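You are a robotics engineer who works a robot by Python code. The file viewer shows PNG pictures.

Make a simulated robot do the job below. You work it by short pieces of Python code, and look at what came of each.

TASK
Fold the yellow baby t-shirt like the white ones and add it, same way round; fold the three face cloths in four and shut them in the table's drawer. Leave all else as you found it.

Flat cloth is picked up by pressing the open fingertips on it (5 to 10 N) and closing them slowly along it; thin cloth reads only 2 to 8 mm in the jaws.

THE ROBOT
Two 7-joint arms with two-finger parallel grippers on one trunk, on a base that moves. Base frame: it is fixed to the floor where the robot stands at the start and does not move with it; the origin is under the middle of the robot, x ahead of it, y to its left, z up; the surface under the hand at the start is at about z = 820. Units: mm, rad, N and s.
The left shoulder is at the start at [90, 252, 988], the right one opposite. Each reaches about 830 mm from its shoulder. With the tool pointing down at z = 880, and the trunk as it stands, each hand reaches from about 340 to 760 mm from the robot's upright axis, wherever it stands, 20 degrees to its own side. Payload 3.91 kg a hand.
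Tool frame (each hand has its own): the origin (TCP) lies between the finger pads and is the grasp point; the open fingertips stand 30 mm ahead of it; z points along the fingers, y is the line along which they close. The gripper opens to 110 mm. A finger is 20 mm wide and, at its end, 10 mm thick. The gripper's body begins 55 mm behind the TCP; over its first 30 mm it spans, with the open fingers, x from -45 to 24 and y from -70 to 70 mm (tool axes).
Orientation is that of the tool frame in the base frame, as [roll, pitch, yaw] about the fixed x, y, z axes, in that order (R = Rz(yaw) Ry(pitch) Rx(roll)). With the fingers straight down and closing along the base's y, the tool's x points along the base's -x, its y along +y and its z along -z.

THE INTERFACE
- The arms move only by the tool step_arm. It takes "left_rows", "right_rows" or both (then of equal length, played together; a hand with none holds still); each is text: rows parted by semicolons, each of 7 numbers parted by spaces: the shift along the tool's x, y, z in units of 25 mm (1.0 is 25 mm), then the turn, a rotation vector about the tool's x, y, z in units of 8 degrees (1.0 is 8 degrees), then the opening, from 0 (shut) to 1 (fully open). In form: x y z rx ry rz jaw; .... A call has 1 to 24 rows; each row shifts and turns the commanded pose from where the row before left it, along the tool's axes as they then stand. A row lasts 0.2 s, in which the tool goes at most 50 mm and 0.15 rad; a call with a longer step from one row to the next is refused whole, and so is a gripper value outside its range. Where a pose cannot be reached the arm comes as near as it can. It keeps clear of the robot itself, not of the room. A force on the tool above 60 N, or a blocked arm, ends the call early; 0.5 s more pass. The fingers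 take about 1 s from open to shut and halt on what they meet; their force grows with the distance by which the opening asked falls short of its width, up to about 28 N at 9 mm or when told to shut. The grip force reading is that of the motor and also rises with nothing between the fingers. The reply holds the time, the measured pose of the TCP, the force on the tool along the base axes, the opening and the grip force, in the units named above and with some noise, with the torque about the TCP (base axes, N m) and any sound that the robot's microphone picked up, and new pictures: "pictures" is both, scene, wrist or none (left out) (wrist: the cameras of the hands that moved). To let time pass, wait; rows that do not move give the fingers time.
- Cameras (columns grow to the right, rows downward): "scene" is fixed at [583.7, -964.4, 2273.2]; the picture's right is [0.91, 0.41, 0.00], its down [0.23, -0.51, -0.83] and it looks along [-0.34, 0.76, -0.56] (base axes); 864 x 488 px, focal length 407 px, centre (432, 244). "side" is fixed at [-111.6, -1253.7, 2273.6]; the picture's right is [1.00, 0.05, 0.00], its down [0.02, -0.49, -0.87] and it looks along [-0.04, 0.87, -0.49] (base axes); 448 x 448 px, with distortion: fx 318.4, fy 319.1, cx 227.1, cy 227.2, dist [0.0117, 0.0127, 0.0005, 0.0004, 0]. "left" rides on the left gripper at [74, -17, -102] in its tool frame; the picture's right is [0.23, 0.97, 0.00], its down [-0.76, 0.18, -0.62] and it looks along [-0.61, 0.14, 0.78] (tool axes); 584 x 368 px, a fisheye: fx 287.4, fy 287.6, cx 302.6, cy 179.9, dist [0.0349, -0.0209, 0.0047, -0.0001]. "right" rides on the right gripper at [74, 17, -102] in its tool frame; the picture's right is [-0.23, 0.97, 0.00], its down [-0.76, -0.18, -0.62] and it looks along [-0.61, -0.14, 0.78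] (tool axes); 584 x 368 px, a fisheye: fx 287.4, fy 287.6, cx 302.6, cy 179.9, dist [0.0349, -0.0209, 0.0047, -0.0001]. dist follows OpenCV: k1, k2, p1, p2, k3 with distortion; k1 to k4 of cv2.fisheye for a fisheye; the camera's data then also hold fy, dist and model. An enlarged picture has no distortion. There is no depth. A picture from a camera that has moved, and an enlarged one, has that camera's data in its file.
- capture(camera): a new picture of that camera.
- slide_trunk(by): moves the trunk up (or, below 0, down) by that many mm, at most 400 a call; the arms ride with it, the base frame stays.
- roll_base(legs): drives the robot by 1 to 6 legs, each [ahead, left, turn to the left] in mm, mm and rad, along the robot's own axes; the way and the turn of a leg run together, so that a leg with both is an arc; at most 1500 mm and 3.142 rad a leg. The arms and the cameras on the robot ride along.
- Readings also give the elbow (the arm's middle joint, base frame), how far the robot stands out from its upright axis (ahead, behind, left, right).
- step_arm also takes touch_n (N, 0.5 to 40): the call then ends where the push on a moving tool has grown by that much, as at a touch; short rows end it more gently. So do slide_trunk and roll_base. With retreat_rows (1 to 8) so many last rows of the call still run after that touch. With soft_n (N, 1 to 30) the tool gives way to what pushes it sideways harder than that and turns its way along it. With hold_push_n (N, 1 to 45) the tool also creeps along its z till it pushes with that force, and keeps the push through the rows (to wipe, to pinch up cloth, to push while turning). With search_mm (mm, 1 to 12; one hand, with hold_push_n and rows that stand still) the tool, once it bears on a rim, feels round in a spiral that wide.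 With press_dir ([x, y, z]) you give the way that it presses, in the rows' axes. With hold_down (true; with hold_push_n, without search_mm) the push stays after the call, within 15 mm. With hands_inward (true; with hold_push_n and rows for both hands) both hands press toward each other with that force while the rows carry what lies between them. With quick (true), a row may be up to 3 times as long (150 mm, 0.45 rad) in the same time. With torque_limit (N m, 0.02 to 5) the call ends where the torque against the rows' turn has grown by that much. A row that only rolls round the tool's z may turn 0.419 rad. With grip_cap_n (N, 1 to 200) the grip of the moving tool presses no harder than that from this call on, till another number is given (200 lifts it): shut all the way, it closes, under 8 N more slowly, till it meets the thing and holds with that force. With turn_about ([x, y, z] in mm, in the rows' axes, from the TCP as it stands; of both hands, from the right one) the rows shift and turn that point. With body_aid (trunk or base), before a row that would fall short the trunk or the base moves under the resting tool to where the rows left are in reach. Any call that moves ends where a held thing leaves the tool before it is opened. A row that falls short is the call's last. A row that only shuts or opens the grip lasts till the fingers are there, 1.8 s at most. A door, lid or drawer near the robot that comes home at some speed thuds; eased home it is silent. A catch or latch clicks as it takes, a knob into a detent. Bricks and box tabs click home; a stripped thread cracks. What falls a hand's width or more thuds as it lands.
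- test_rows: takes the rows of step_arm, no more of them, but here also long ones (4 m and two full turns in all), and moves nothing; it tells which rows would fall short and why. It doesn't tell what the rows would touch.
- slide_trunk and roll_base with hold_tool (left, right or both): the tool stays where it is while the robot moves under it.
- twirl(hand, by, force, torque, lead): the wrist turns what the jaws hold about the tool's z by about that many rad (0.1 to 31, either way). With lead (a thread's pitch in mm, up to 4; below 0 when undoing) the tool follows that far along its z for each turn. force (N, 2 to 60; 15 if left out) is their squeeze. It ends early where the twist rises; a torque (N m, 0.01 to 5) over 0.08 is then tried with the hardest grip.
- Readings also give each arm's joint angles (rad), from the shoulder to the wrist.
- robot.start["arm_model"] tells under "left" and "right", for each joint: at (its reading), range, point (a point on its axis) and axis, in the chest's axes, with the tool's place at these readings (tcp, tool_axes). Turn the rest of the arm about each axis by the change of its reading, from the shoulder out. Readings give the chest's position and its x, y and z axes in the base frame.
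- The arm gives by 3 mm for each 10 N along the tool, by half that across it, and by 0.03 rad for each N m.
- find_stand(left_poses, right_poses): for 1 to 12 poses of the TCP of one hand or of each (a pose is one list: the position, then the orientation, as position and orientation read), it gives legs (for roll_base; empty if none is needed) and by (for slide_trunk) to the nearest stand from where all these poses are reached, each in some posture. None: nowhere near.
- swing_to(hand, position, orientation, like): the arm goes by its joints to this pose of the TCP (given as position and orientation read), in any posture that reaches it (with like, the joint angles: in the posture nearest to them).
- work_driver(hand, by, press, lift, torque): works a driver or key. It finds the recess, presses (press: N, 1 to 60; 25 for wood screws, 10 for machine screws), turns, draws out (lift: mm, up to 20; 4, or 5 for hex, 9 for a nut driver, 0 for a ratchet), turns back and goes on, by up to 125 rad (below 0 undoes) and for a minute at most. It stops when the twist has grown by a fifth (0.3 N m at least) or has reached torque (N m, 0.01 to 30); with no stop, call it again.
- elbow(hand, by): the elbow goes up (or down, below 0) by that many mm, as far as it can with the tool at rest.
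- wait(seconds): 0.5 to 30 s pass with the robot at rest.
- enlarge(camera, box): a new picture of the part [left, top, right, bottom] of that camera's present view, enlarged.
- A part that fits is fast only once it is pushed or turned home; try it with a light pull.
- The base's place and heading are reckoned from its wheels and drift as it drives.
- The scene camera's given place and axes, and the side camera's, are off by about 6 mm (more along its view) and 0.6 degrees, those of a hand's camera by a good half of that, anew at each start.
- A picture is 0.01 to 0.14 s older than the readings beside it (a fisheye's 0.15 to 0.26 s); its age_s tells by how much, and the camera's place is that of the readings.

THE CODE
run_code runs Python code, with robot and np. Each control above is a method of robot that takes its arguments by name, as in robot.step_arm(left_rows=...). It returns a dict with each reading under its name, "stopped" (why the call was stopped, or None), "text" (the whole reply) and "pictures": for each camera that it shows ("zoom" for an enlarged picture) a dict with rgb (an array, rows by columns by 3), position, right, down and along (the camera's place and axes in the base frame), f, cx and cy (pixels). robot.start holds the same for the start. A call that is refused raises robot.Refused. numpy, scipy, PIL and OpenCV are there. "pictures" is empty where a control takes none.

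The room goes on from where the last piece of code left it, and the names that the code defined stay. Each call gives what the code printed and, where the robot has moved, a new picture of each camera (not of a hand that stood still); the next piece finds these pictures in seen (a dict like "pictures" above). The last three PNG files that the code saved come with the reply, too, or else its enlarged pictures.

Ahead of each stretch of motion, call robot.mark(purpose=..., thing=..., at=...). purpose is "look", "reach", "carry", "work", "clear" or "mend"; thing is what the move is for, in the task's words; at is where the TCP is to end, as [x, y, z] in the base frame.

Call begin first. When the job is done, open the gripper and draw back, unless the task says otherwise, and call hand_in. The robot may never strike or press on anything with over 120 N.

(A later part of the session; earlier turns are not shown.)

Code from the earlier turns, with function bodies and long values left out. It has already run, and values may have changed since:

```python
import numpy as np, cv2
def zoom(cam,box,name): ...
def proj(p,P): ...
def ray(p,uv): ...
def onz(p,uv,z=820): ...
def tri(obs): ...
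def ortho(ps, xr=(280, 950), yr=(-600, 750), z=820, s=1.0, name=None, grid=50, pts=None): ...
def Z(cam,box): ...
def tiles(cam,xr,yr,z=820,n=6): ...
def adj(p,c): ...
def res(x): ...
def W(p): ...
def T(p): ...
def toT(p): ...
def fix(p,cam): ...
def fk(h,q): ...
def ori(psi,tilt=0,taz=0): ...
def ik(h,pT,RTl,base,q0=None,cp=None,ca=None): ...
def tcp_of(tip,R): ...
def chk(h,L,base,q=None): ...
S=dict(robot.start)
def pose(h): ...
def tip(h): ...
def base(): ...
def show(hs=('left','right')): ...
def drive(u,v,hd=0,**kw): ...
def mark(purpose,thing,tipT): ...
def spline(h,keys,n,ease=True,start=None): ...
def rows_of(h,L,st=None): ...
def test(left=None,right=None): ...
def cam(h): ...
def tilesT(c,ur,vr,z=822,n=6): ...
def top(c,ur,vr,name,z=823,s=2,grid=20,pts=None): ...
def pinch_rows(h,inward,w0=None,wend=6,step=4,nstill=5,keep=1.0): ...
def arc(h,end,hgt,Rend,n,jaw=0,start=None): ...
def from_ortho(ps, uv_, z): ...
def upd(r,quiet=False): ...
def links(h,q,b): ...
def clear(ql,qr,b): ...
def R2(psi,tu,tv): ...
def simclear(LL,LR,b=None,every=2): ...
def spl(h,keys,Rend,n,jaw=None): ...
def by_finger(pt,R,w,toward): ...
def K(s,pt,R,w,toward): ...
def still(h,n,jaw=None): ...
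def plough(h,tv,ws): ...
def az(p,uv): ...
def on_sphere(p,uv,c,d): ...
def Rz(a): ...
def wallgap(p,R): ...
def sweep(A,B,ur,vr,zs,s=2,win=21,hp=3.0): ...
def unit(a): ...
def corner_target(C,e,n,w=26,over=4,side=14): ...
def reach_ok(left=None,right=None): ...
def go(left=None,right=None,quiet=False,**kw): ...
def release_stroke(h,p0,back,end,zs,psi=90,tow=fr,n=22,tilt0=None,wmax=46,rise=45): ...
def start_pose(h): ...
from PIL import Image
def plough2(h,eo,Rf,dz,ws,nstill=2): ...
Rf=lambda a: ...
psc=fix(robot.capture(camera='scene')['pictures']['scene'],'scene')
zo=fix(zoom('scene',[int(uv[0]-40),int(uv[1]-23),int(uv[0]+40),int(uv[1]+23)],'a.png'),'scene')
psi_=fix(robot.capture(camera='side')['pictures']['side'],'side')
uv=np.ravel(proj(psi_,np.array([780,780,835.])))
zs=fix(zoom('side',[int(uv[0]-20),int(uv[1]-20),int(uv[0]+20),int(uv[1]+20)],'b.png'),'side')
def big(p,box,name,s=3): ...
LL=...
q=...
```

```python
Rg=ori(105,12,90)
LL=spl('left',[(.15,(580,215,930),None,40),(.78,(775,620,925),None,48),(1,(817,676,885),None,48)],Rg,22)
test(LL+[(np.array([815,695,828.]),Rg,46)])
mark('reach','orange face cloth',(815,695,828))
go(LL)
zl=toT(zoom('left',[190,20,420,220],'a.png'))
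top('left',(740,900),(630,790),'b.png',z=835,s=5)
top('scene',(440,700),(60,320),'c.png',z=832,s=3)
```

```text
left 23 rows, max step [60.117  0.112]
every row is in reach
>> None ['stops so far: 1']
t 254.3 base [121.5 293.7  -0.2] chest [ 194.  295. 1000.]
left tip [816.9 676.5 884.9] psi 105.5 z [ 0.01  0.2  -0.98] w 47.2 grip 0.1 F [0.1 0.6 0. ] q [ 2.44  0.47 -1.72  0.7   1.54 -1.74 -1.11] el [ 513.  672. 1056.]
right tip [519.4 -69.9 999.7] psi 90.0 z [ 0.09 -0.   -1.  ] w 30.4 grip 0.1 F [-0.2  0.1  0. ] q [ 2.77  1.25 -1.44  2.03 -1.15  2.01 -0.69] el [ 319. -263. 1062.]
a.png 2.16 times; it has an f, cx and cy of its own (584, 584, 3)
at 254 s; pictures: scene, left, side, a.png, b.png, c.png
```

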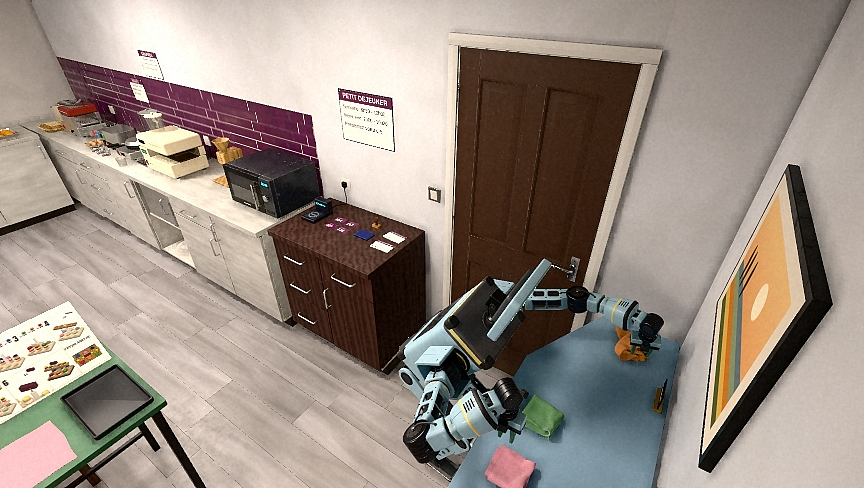

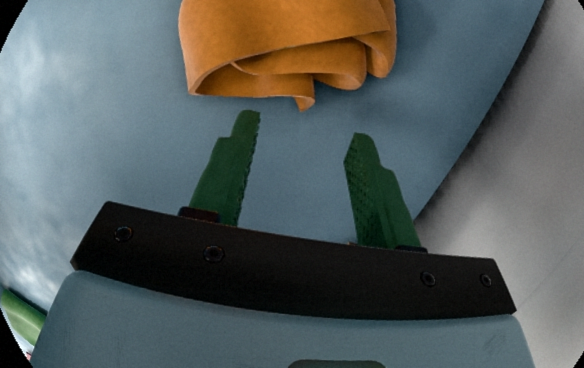

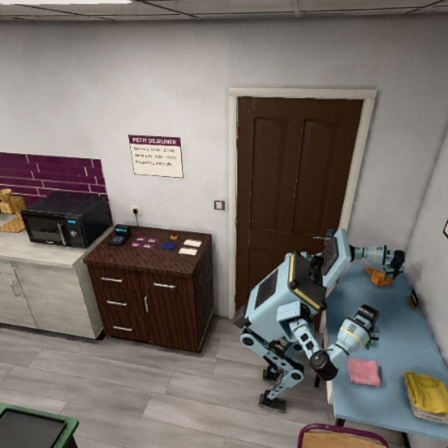

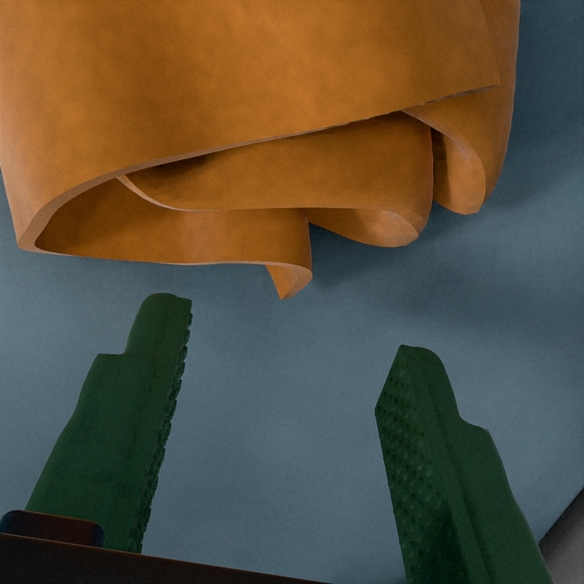

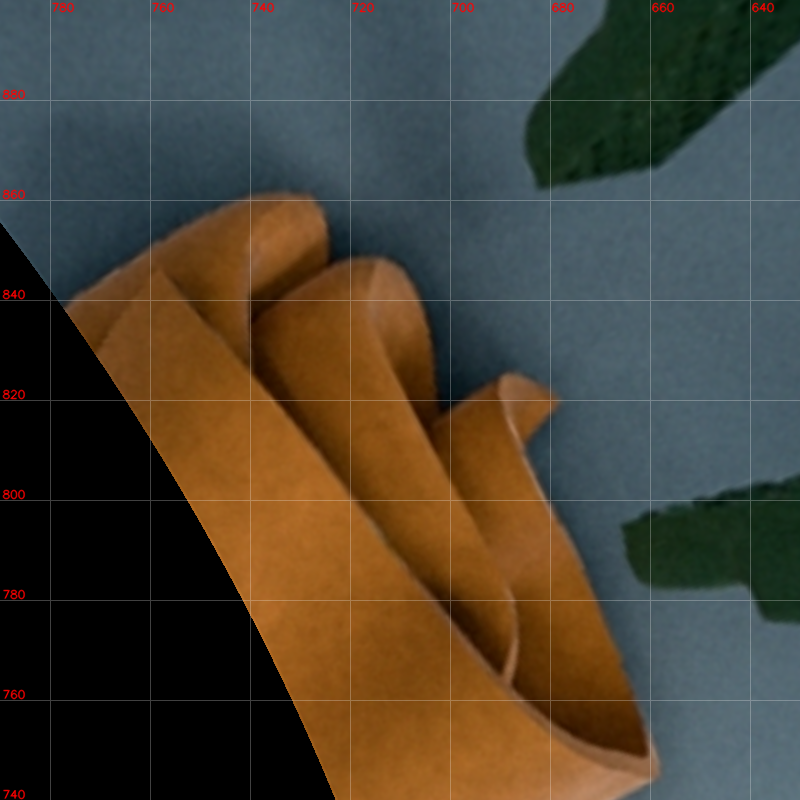

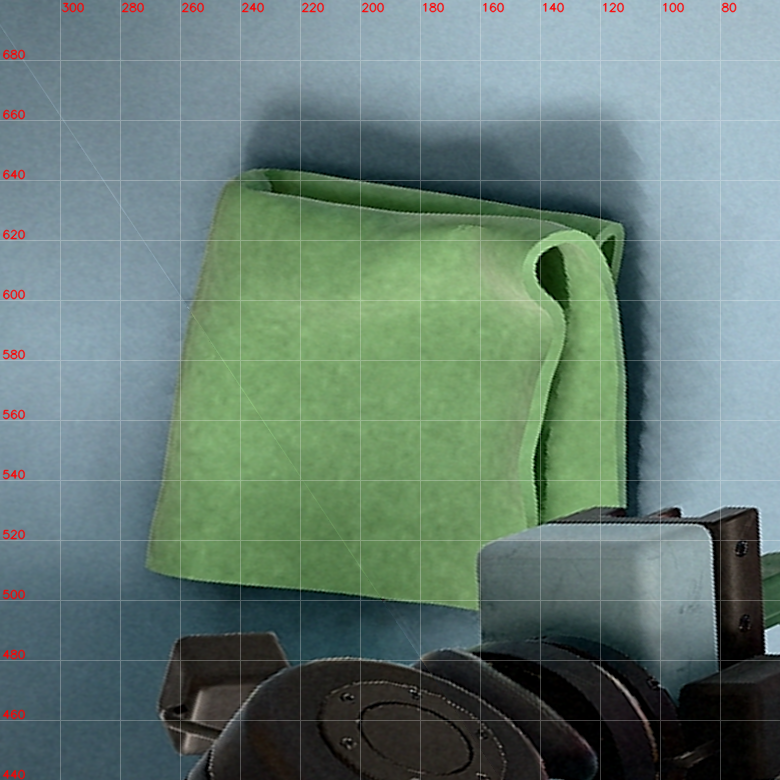

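```python
print(tri([(zl,(280,299)),(zo,(508,448))]), tri([(zl,(311,270)),(zo,(521,405))]))
Rg=ori(110,15,110)
c0=np.array([814.5,689,0.])
LL=spline('left',[(.55,c0+[3,-10,848],Rg,38),(1,c0+[0,0,830.5],Rg,38)],7)
go(LL,quiet=True)
zoom('left',[190,20,420,220],'a.png')
show()
```

```text
(array([824.31145775, 677.97818007, 833.63661113]), [3.9651475020062636, 3.965147502006048]) (array([824.61850633, 691.81761002, 846.62168218]), [2.810073941628024, 2.8100739416277882])
>> None ['stops so far: 1']
a.png 2.16 times; it has an f, cx and cy of its own (584, 584, 3)
left tip [813.7 690.1 830.5] psi 110.1 z [-0.09  0.25 -0.96] w 37.2 grip 0.0 F [ 0.1  0.2 -0.3] q [ 2.34  0.4  -1.74  0.55  1.5  -1.74 -1.1 ] el [ 526.  649. 1025.]
right tip [519.5 -69.8 999.7] psi 90.0 z [ 0.09 -0.   -1.  ] w 30.4 grip 0.0 F [-0.1 -0.   0.1] q [ 2.77  1.25 -1.44  2.03 -1.15  2.01 -0.69] el [ 319. -263. 1062.]
at 256 s; pictures: scene, left, side, a.png
```

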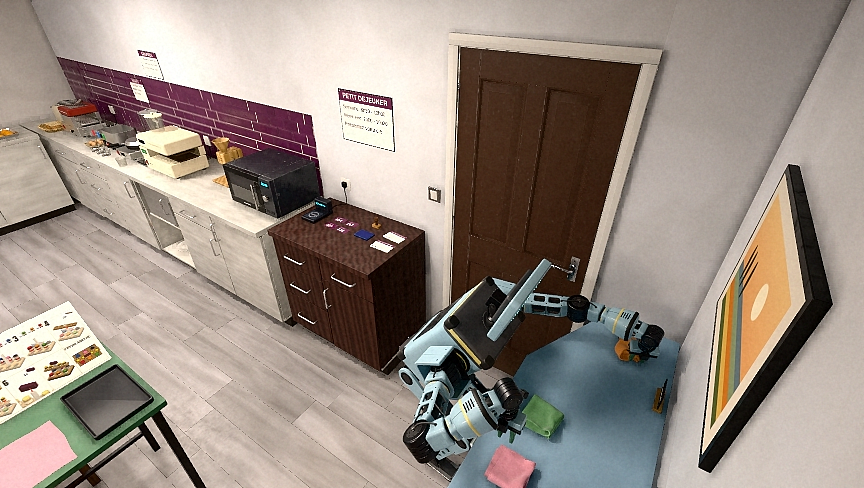

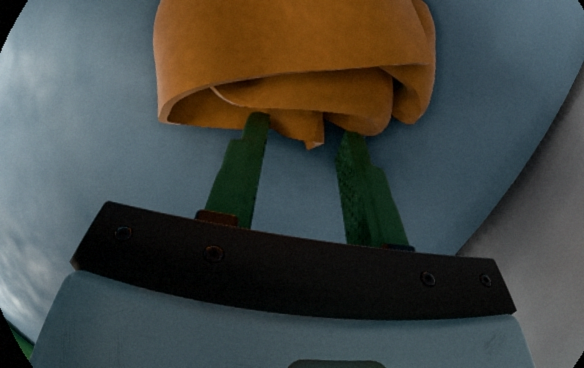

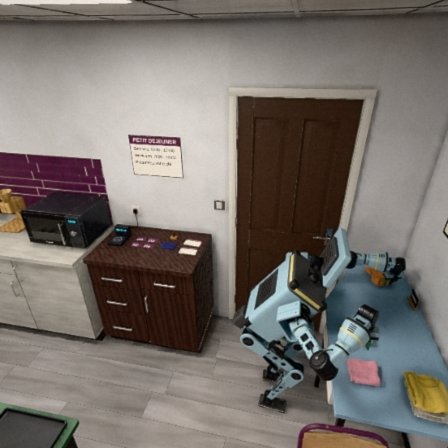

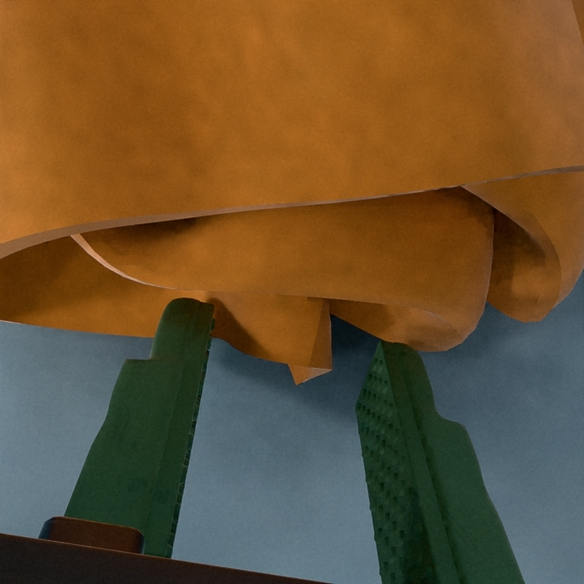

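```python
inw=unit([-0.94,-0.34,0])
LL=spline('left',[(.3,c0+[-1,1.5,829],Rg,30),(.8,c0+[-1,1.5,828.5]+inw*3,Rg,8),(.85,None,None,0),(1,None,None,0)],8,ease=False)
go(LL)
zoom('left',[190,20,420,220],'a.png')
```

```text
>> None ['stops so far: 1']
t 258.9 base [121.5 293.7  -0.2] chest [ 194.  295. 1001.]
left tip [811.3 690.1 829.1] psi 109.7 z [-0.08  0.24 -0.97] w 4.2 grip 28.6 F [-0.5  0.   0.1] q [ 2.35  0.44 -1.78  0.63  1.54 -1.72 -1.07] el [ 522.  661. 1029.]
right tip [519.5 -69.9 999.7] psi 90.0 z [ 0.09 -0.   -1.  ] w 30.4 grip 0.1 F [-0.1 -0.   0. ] q [ 2.77  1.25 -1.44  2.04 -1.15  2.   -0.69] el [ 319. -263. 1062.]
a.png 2.16 times; it has an f, cx and cy of its own (584, 584, 3)
at 259 s; pictures: scene, left, side, a.png
```

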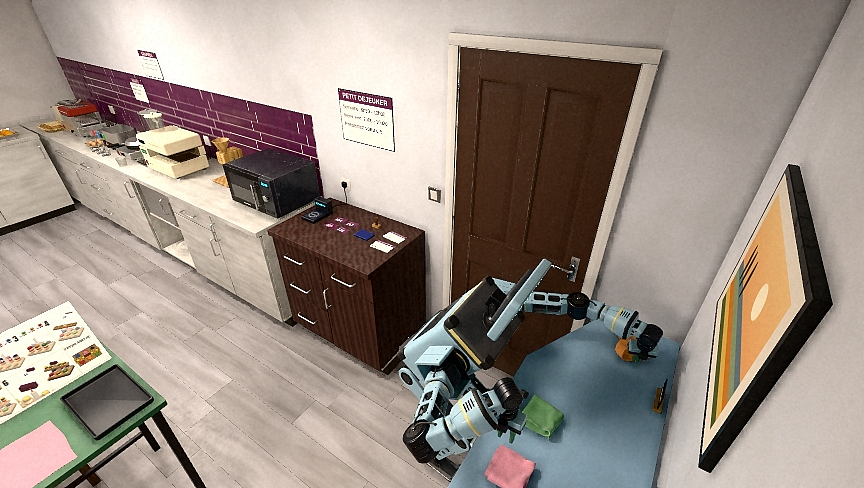

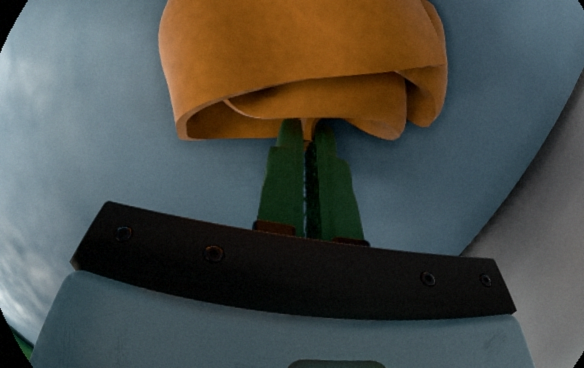

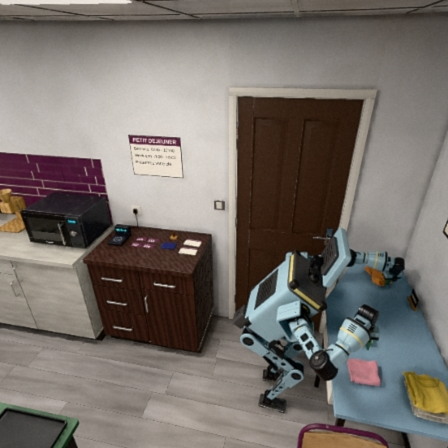

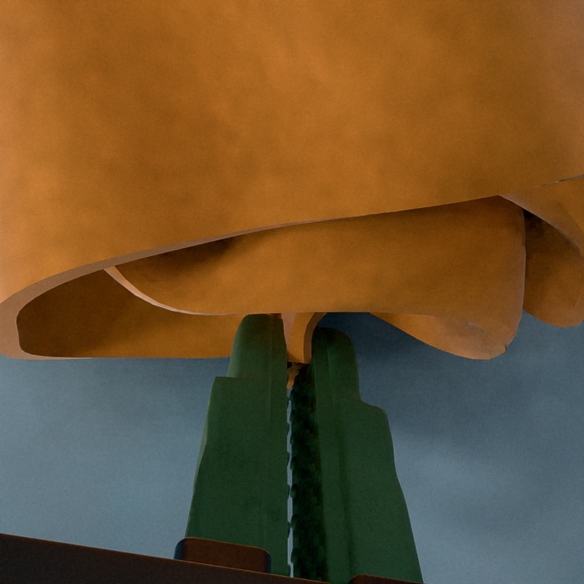

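```python
LL=spl('left',[(.1,(803,678,850),None,0),(.45,(740,630,1020),None,0),(.75,(665,550,1160),None,0),(1,(600,470,1195),None,0)],R2(175,8,0),24)
test(LL)
q=np.array(S['left_joint angles'])
for i in list(range(0,24,4))+[23]:
    q,er,el=ik('left',tcp_of(LL[i][0],LL[i][1]),LL[i][1],base(),q); print(i,np.round(LL[i][0]),np.round(el),round(er),np.round(q,2))
```

```text
left 24 rows, max step [33.932  0.062]
left hand would fall short: row 15, 16, 17, 18, 19, 20, 22 (row 15: joint 1, 6 at its end (1 is at the shoulder); short by 16.0 mm and 0.035 rad; the last pose is in reach with the trunk moved by 50.0 mm; with body_aid the robot looks for a place from which the rows are in reach)
0 [809. 687. 832.] [ 520.  664. 1030.] 0 [ 2.36  0.45 -1.78  0.65  1.54 -1.72 -1.03]
4 [796. 671. 871.] [ 508.  682. 1051.] 0 [ 2.43  0.51 -1.74  0.79  1.58 -1.78 -0.8 ]
8 [762. 647. 965.] [ 486.  700. 1096.] 0 [ 2.59  0.57 -1.69  0.94  1.66 -1.92 -0.49]
12 [ 716.  607. 1074.] [ 453.  691. 1166.] 0 [ 2.87  0.54 -1.82  0.99  1.92 -1.99 -0.16]
16 [ 665.  550. 1160.] [ 433.  694. 1188.] 37 [ 2.95  0.55 -1.66  1.15  1.98 -1.99  0.3 ]
20 [ 622.  498. 1190.] [ 430.  693. 1192.] 47 [ 2.95  0.55 -1.49  1.31  2.02 -1.99  0.72]
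23 [ 600.  470. 1195.] [ 431.  686. 1195.] 44 [ 2.95  0.53 -1.42  1.37  2.04 -1.99  0.93]
at 259 s; pictures: scene, side
```

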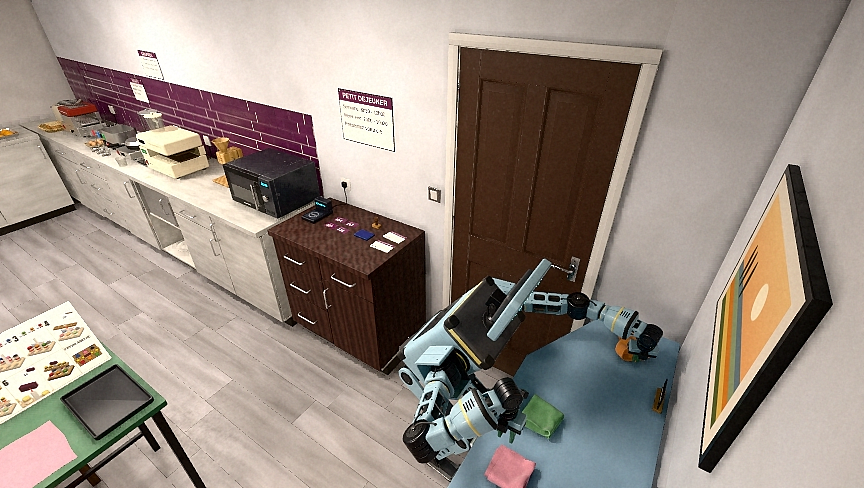

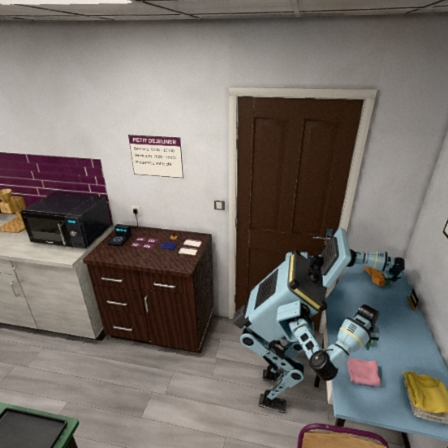

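```python
LL=spl('left',[(.1,(803,678,850),None,0),(.45,(742,625,1010),None,0),(.75,(670,545,1145),None,0),(1,(615,465,1192),None,0)],R2(175,30,-5),24)
test(LL)
mark('carry','orange face cloth',(615,465,1192))
go(LL)
def look_hang(c,sc=(70,45),sd=40):
    ps=fix(robot.capture(camera='scene')['pictures']['scene'],'scene'); uv=np.ravel(proj(ps,np.array(c,float)))
    a=fix(zoom('scene',[int(uv[0]-sc[0]),int(uv[1]-sc[1]),int(uv[0]+sc[0]),int(uv[1]+sc[1])],'a.png'),'scene')
    ps=fix(robot.capture(camera='side')['pictures']['side'],'side'); uv=np.ravel(proj(ps,np.array(c,float)))
    b=fix(zoom('side',[int(uv[0]-sd),int(uv[1]-sd),int(uv[0]+sd),int(uv[1]+sd)],'b.png'),'side')
    return a,b
za,zb=look_hang((615,465,1010),(80,50),36)
```

```text
left 24 rows, max step [32.278  0.072]
every row is in reach
>> None ['stops so far: 1']
t 264.2 base [121.4 293.7  -0.2] chest [ 194.  295. 1000.]
left tip [ 617.   464.6 1192.7] psi 177.3 z [ 0.5  -0.07 -0.86] w 4.0 grip 27.6 F [-0.3 -0.2 -0.3] q [ 2.96  0.59 -1.31  1.56  1.81 -1.88  1.  ] el [ 419.  709. 1194.]
right tip [519.5 -69.9 999.7] psi 90.0 z [ 0.09 -0.   -1.  ] w 30.4 grip 0.1 F [-0.2  0.2  0.1] q [ 2.77  1.25 -1.44  2.04 -1.15  2.01 -0.69] el [ 319. -263. 1062.]
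a.png 4.88 times; it has an f, cx and cy of its own (488, 864, 3)
b.png 6.25 times; it has an f, cx and cy of its own (448, 448, 3)
at 267 s; pictures: scene, left, side, a.png, b.png
```

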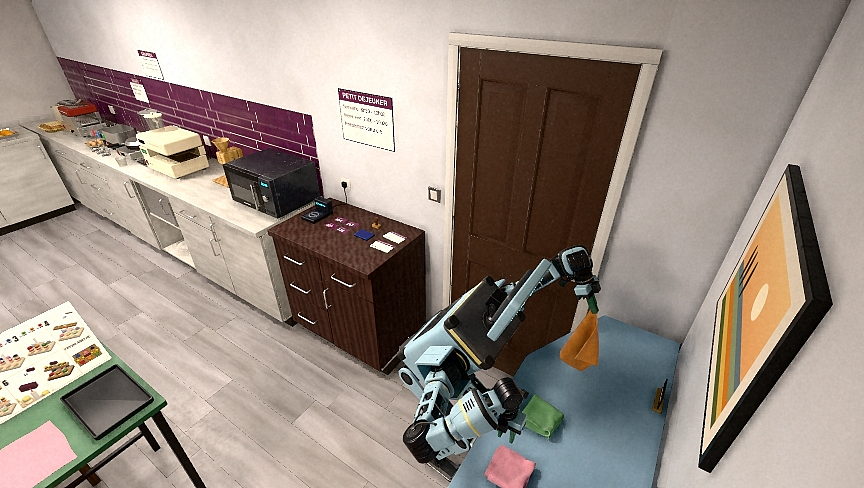

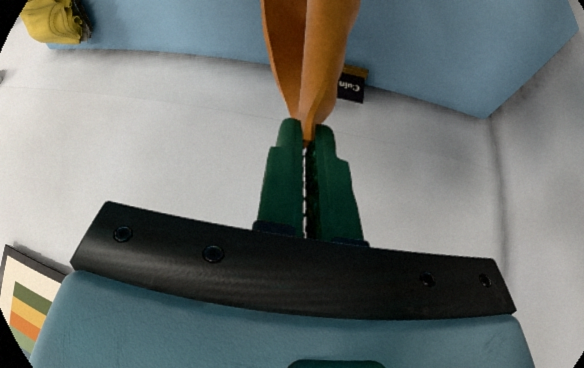

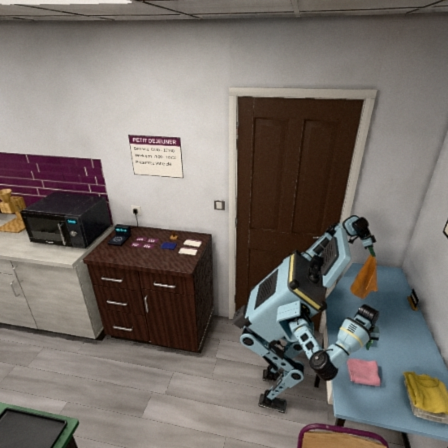

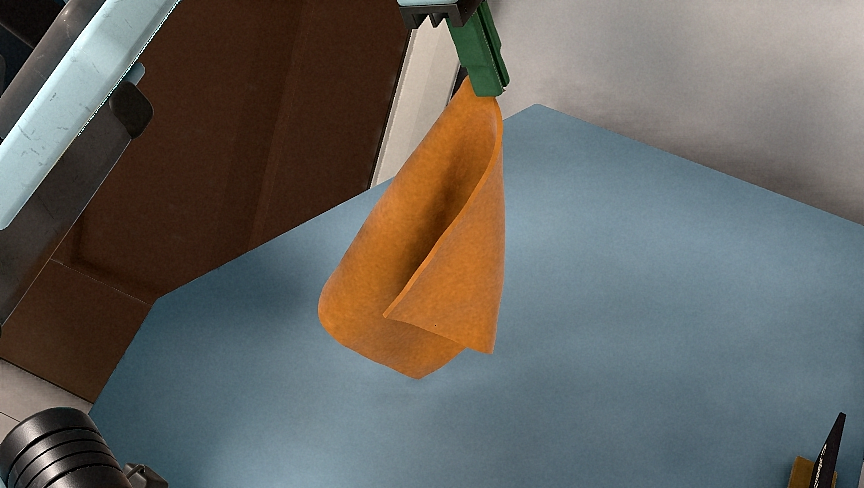

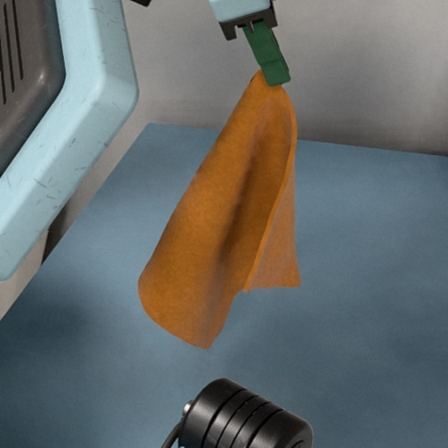

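```python
tp=tip('left')
for n,a,b in [('A',(385,316),(243,291)),('F',(493,353),(301,286)),('bottom',(418,379),(208,349)),('near fold',(319,308),(139,289)),('tip',(488,97),(279,85))]:
    X,er=tri([(za,a),(zb,b)]); print(n,np.round(X,1),np.round(er,1),round(np.linalg.norm(X-tp)))
big(za,(360,180,520,380),'a.png',4); big(zb,(200,180,320,320),'b.png',6)
zoom('left',[230,0,380,150],'c.png')
```

```text
A [ 605.5  349.9 1027.7] [2.2 2.2] 201
F [681.9 414.3 983.2] [6.2 6.2] 225
bottom [631.1 480.8 840.4] [1.1 1.1] 353
near fold [540.6 426.2 940.6] [9.6 9.6] 266
tip [ 621.4  454.1 1193.8] [0.1 0.1] 11
c.png 3.23 times; it has an f, cx and cy of its own (584, 584, 3)
at 270 s; pictures: a.png, b.png, c.png
```

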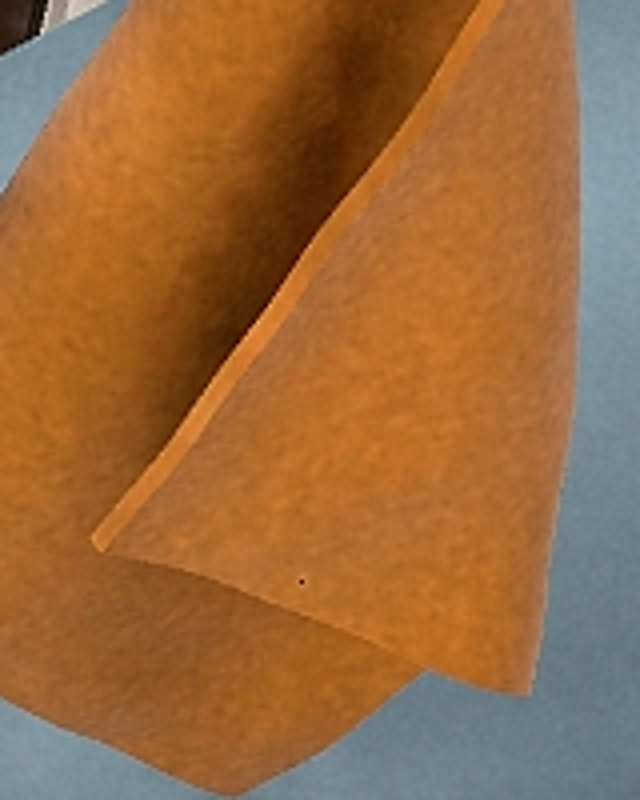

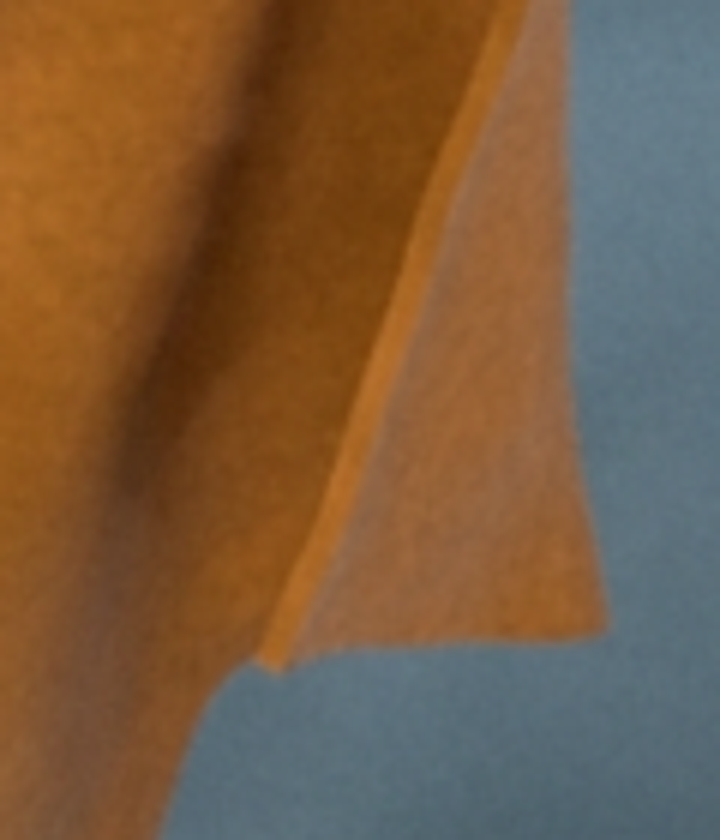

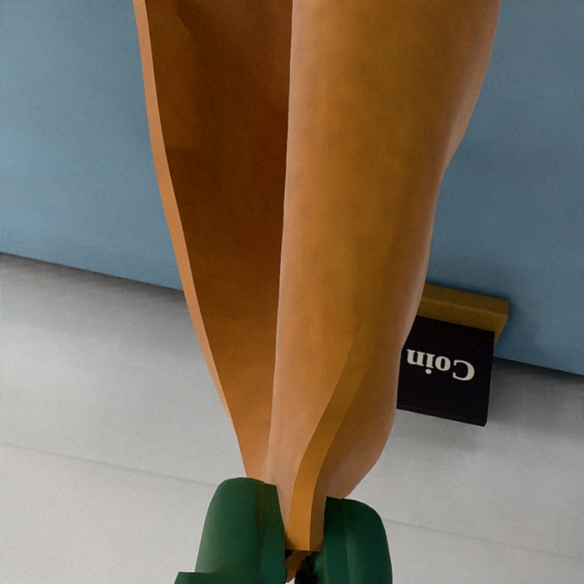

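```python
za,zb=look_hang((610,400,1050),(50,30),24)
pl=cam('left'); Image.fromarray(pl['rgb']).resize((1168,736)).save('c.png')
```

```text
a.png 8.13 times; it has an f, cx and cy of its own (488, 864, 3)
b.png 9.37 times; it has an f, cx and cy of its own (448, 448, 3)
at 273 s; pictures: a.png, b.png, c.png
```

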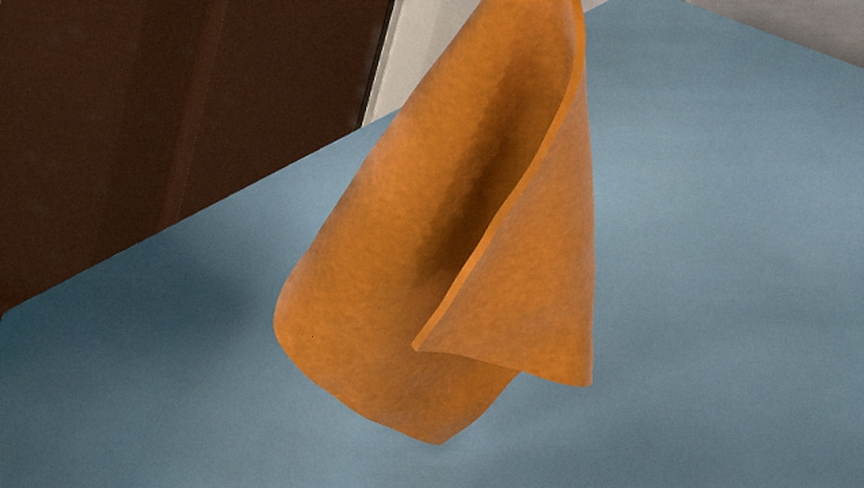

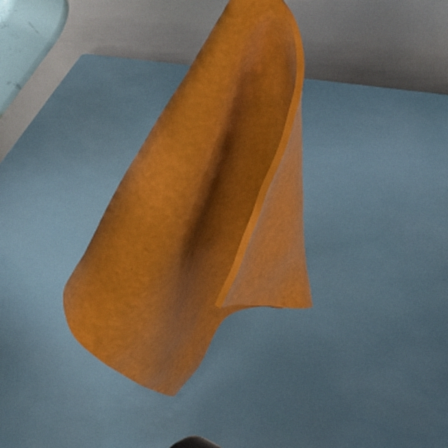

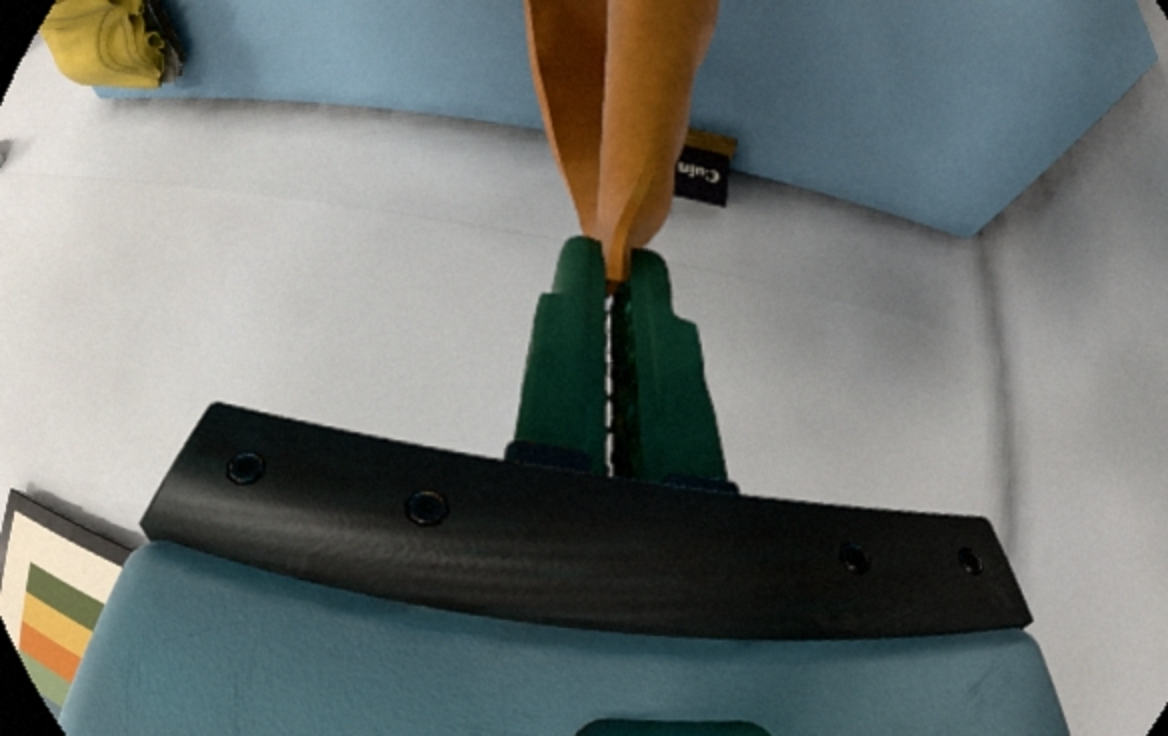

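```python
for n,a,b in [('A',(414,347),(219,306)),('F',(591,385),(311,307)),('bottom',(440,444),(175,395))]:
    X,er=tri([(za,a),(zb,b)]); print(n,np.round(X,1),np.round(er,1),round(np.linalg.norm(X-tp)))
edge_sc=np.array([(580,20),(578,60),(566,100),(548,145),(520,190),(490,235),(460,283),(435,320),(414,347)],float)
from scipy.interpolate import interp1d
fe=interp1d(np.arange(len(edge_sc)),edge_sc,axis=0); ts=np.linspace(0,len(edge_sc)-1,200)
for uv in [(264,0),(266,25),(272,55),(280,85)]:
    best=min(((tri([(pl,uv),(za,fe(t))]),t) for t in ts),key=lambda x:x[0][1][0]); print(uv,np.round(best[0][0],1),np.round(best[0][1],1),np.round(fe(best[1])))
for d in (205,215,225,235): print(d,np.round(on_sphere(za,(414,347),tp,d)))
```

```text
A [614.3 383.4 998.8] [0.3 0.3] 210
F [691.4 449.3 956.6] [0.3 0.3] 248
bottom [631.2 475.5 844.7] [0. 0.] 348
(264, 0) [ 629.6  411.2 1059.7] [0.2 0.2] [488. 238.]
(266, 25) [ 635.5  419.8 1086.6] [0.1 0.1] [518. 193.]
(272, 55) [ 641.1  430.9 1113.4] [0.2 0.2] [548. 144.]
(280, 85) [ 641.6  442.8 1140.8] [0.1 0.1] [570.  88.]
205 [ 615.  374. 1009.]
215 [613. 392. 990.]
225 [612. 406. 975.]
235 [611. 419. 962.]
at 273 s; pictures: none, as the robot has not moved
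```

```python
A=np.array([614,385,998.]); dAB=unit([0.23,0.39,0.89]); n_=np.array([0.70,0.58,-0.42]); n_=unit(n_-dAB*(n_@dAB))
RA=np.column_stack([dAB,np.cross(n_,dAB),n_])
pre=A+dAB*14-n_*32
LR=spl('right',[(.55,(535,215,1030),None,40),(1,pre,None,40)],RA,17)
test(None,LR+[(A+dAB*14+n_*16,RA,40)]); simclear(still('left',18),LR+[(A+dAB*14+n_*16,RA,40)])
```

```text
right 18 rows, max step [48.     0.094]
every row is in reach
[(0, 0, 0, 368), (2, 0, 0, 325), (4, 0, 0, 275), (6, 0, 0, 227), (8, 0, 0, 187), (10, 0, 0, 157), (12, 0, 0, 135), (14, 0, 0, 122), (16, 0, 0, 117), (17, 0, 0, 112)]
[ 2.95  0.59 -1.3   1.56  1.8  -1.9   1.  ] [ 2.57  0.31 -1.54  2.1  -2.3   1.12  1.25]
at 273 s; pictures: scene, side
```

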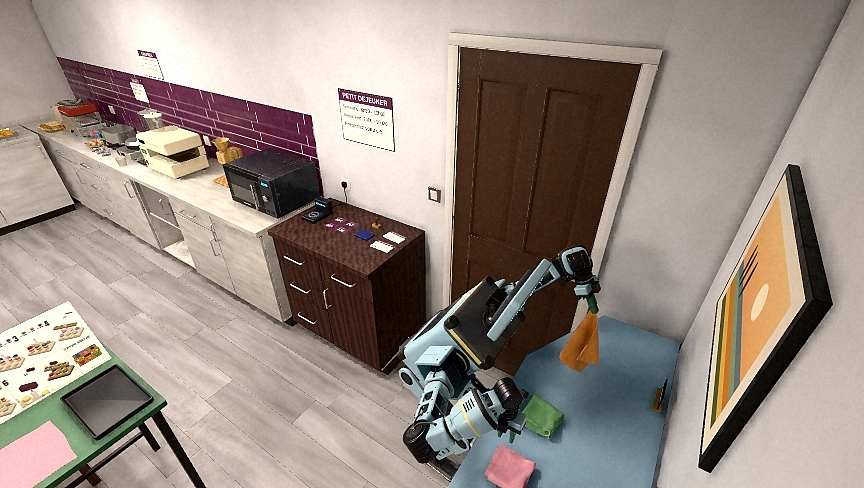

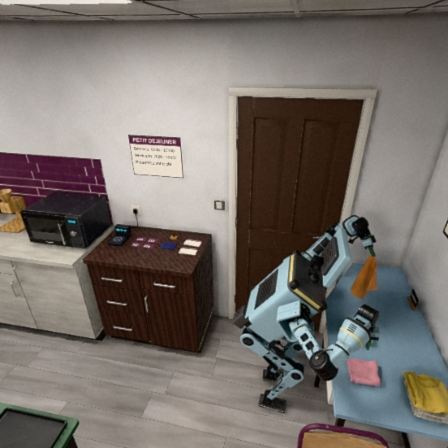

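```python
mark('reach','orange face cloth',A+dAB*14+n_*16)
go(None,LR)
zr=toT(zoom('right',[180,10,420,210],'c.png'))
za,zb=look_hang((610,400,1030),(50,30),24)
```

```text
>> None ['stops so far: 1']
t 276.6 base [121.5 293.7  -0.2] chest [ 194.  295. 1000.]
left tip [ 617.   464.5 1192.7] psi 177.3 z [ 0.5  -0.08 -0.86] w 4.0 grip 28.1 F [-0.4 -0.2 -0.5] q [ 2.96  0.59 -1.31  1.56  1.81 -1.89  1.  ] el [ 419.  708. 1193.]
right tip [ 595.1  372.6 1024.9] psi 58.8 z [ 0.7   0.57 -0.43] w 39.4 grip 0.0 F [-0.9 -1.1 -0.4] q [ 2.55  0.38 -1.41  2.23 -2.22  1.24  1.23] el [ 509.  -55. 1101.]
c.png 2.03 times; it has an f, cx and cy of its own (584, 584, 3)
a.png 8.13 times; it has an f, cx and cy of its own (488, 864, 3)
b.png 9.38 times; it has an f, cx and cy of its own (448, 448, 3)
at 277 s; pictures: scene, right, side, c.png, a.png, b.png
```

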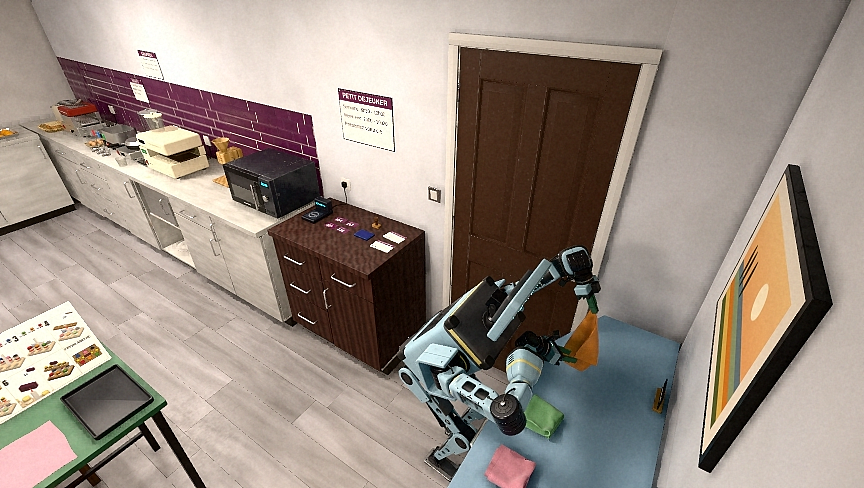

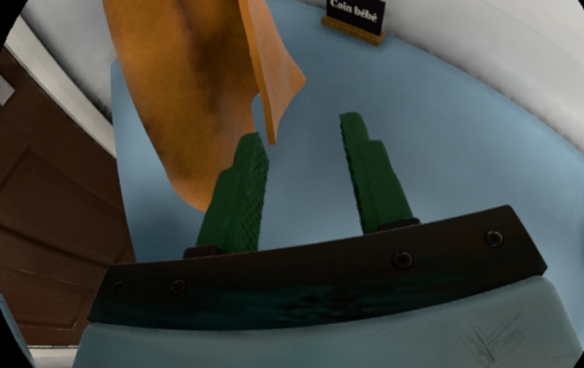

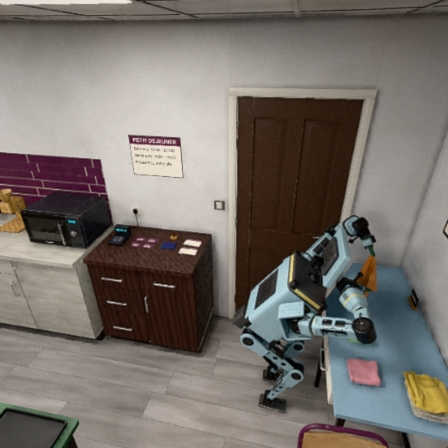

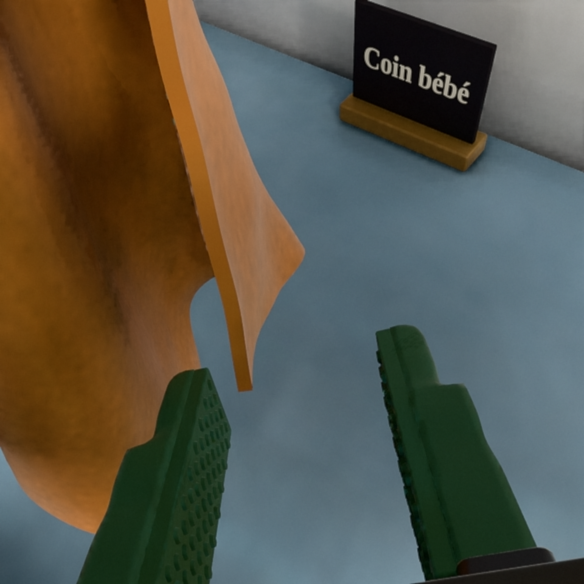

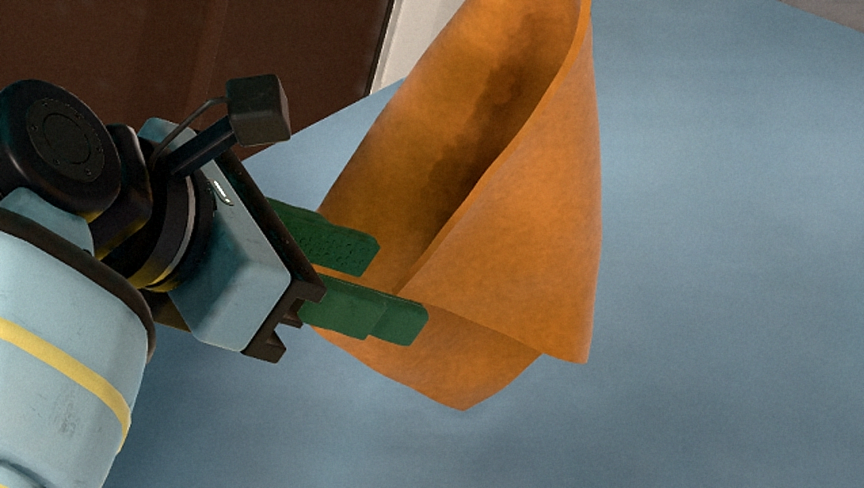

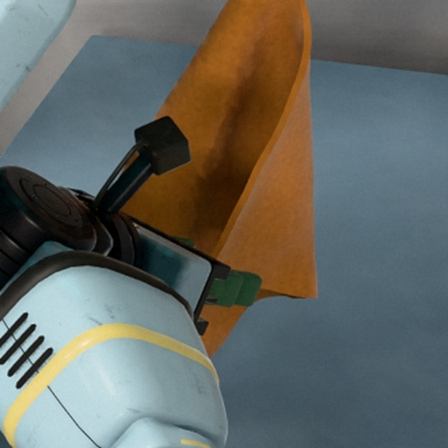

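```python
p,R=pose('right'); tr=tip('right')
for a in [(393,297),(390,301)]:
    X,er=tri([(zr,(245,390)),(za,a)]); print(np.round(X,1),np.round(er,1),np.round(R.T@(X-tr),1),round(np.linalg.norm(X-tp)))
X2,er=tri([(zr,(304,252)),(za,(588,362))]); print(np.round(X2,1),er,np.round(R.T@(X2-tr),1))
for d in (200,205,210,215):
    X=on_sphere(zr,(245,390),tp,d); print(d,np.round(X,1),np.round(R.T@(X-tr),1))
zr2=toT(zoom('right',[180,10,420,210],'c.png'))
za,zb=look_hang((610,400,1030),(50,30),24)
```

```text
[598.3 401.  985.8] [1.5 1.5] [-23.1 -23.6  35.3] 217
[598.2 400.9 983.9] [2.6 2.6] [-24.9 -23.9  36. ] 219
[688.1 447.8 949.5] [0.2827825658565231, 0.28278256585644257] [-16.2  -1.5 140.4]
200 [ 589.6  389.5 1009.4] [ -8.6 -18.   12.5]
205 [ 592.7  393.5 1002. ] [-12.9 -19.8  20.2]
210 [595.6 397.4 994.9] [-17.  -21.6  27.5]
215 [598.4 401.1 988.2] [-21.  -23.3  34.4]
c.png 2.03 times; it has an f, cx and cy of its own (584, 584, 3)
a.png 8.13 times; it has an f, cx and cy of its own (488, 864, 3)
b.png 9.38 times; it has an f, cx and cy of its own (448, 448, 3)
at 277 s; pictures: c.png, a.png, b.png
```

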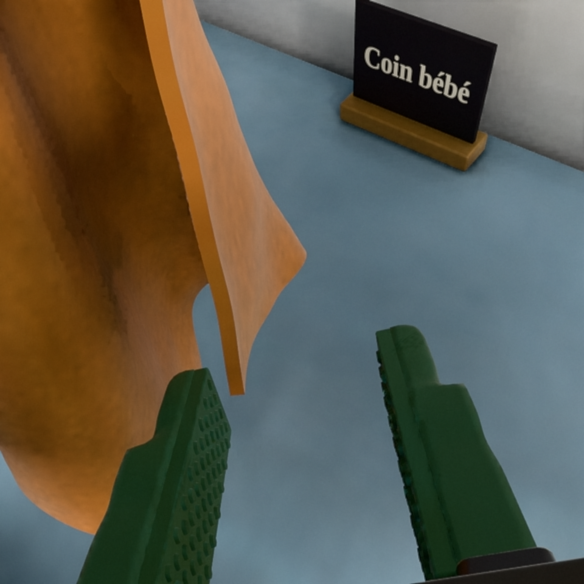

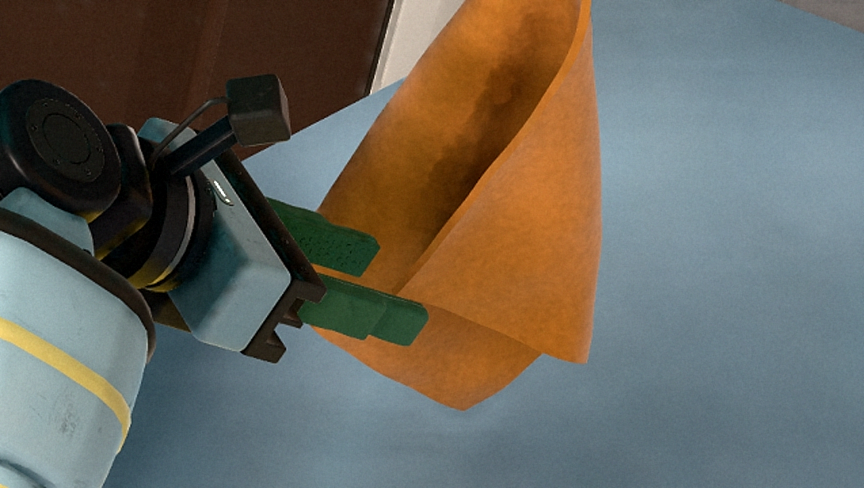

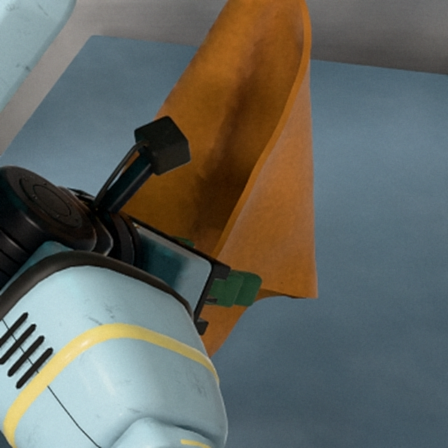

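```python
tgt=tr+R@np.array([-8,-22,50.])
LR=spline('right',[(.45,tr+R@np.array([-6,-20,18.]),RA,42),(1,tgt,RA,36)],6)
go(None,LR)
zr=toT(zoom('right',[180,10,420,210],'c.png'))
za,zb=look_hang((610,400,1010),(40,24),20)
```

```text
>> None ['stops so far: 1']
t 278.8 base [121.4 293.7  -0.2] chest [ 194.  295. 1000.]
left tip [ 617.2  464.4 1192.4] psi 177.3 z [ 0.5  -0.08 -0.86] w 4.0 grip 28.1 F [-0.2 -0.  -0.3] q [ 2.96  0.59 -1.31  1.56  1.81 -1.89  1.  ] el [ 419.  709. 1193.]
right tip [613.4 414.3 992.6] psi 58.8 z [ 0.69  0.57 -0.44] w 37.4 grip 0.0 F [-0.9 -1.  -0.5] q [ 2.5   0.26 -1.49  2.12 -2.35  1.22  1.26] el [ 524.  -14. 1084.]
c.png 2.03 times; it has an f, cx and cy of its own (584, 584, 3)
a.png 10.17 times; it has an f, cx and cy of its own (488, 864, 3)
b.png 11.25 times; it has an f, cx and cy of its own (448, 448, 3)
at 279 s; pictures: scene, right, side, c.png, a.png, b.png
```

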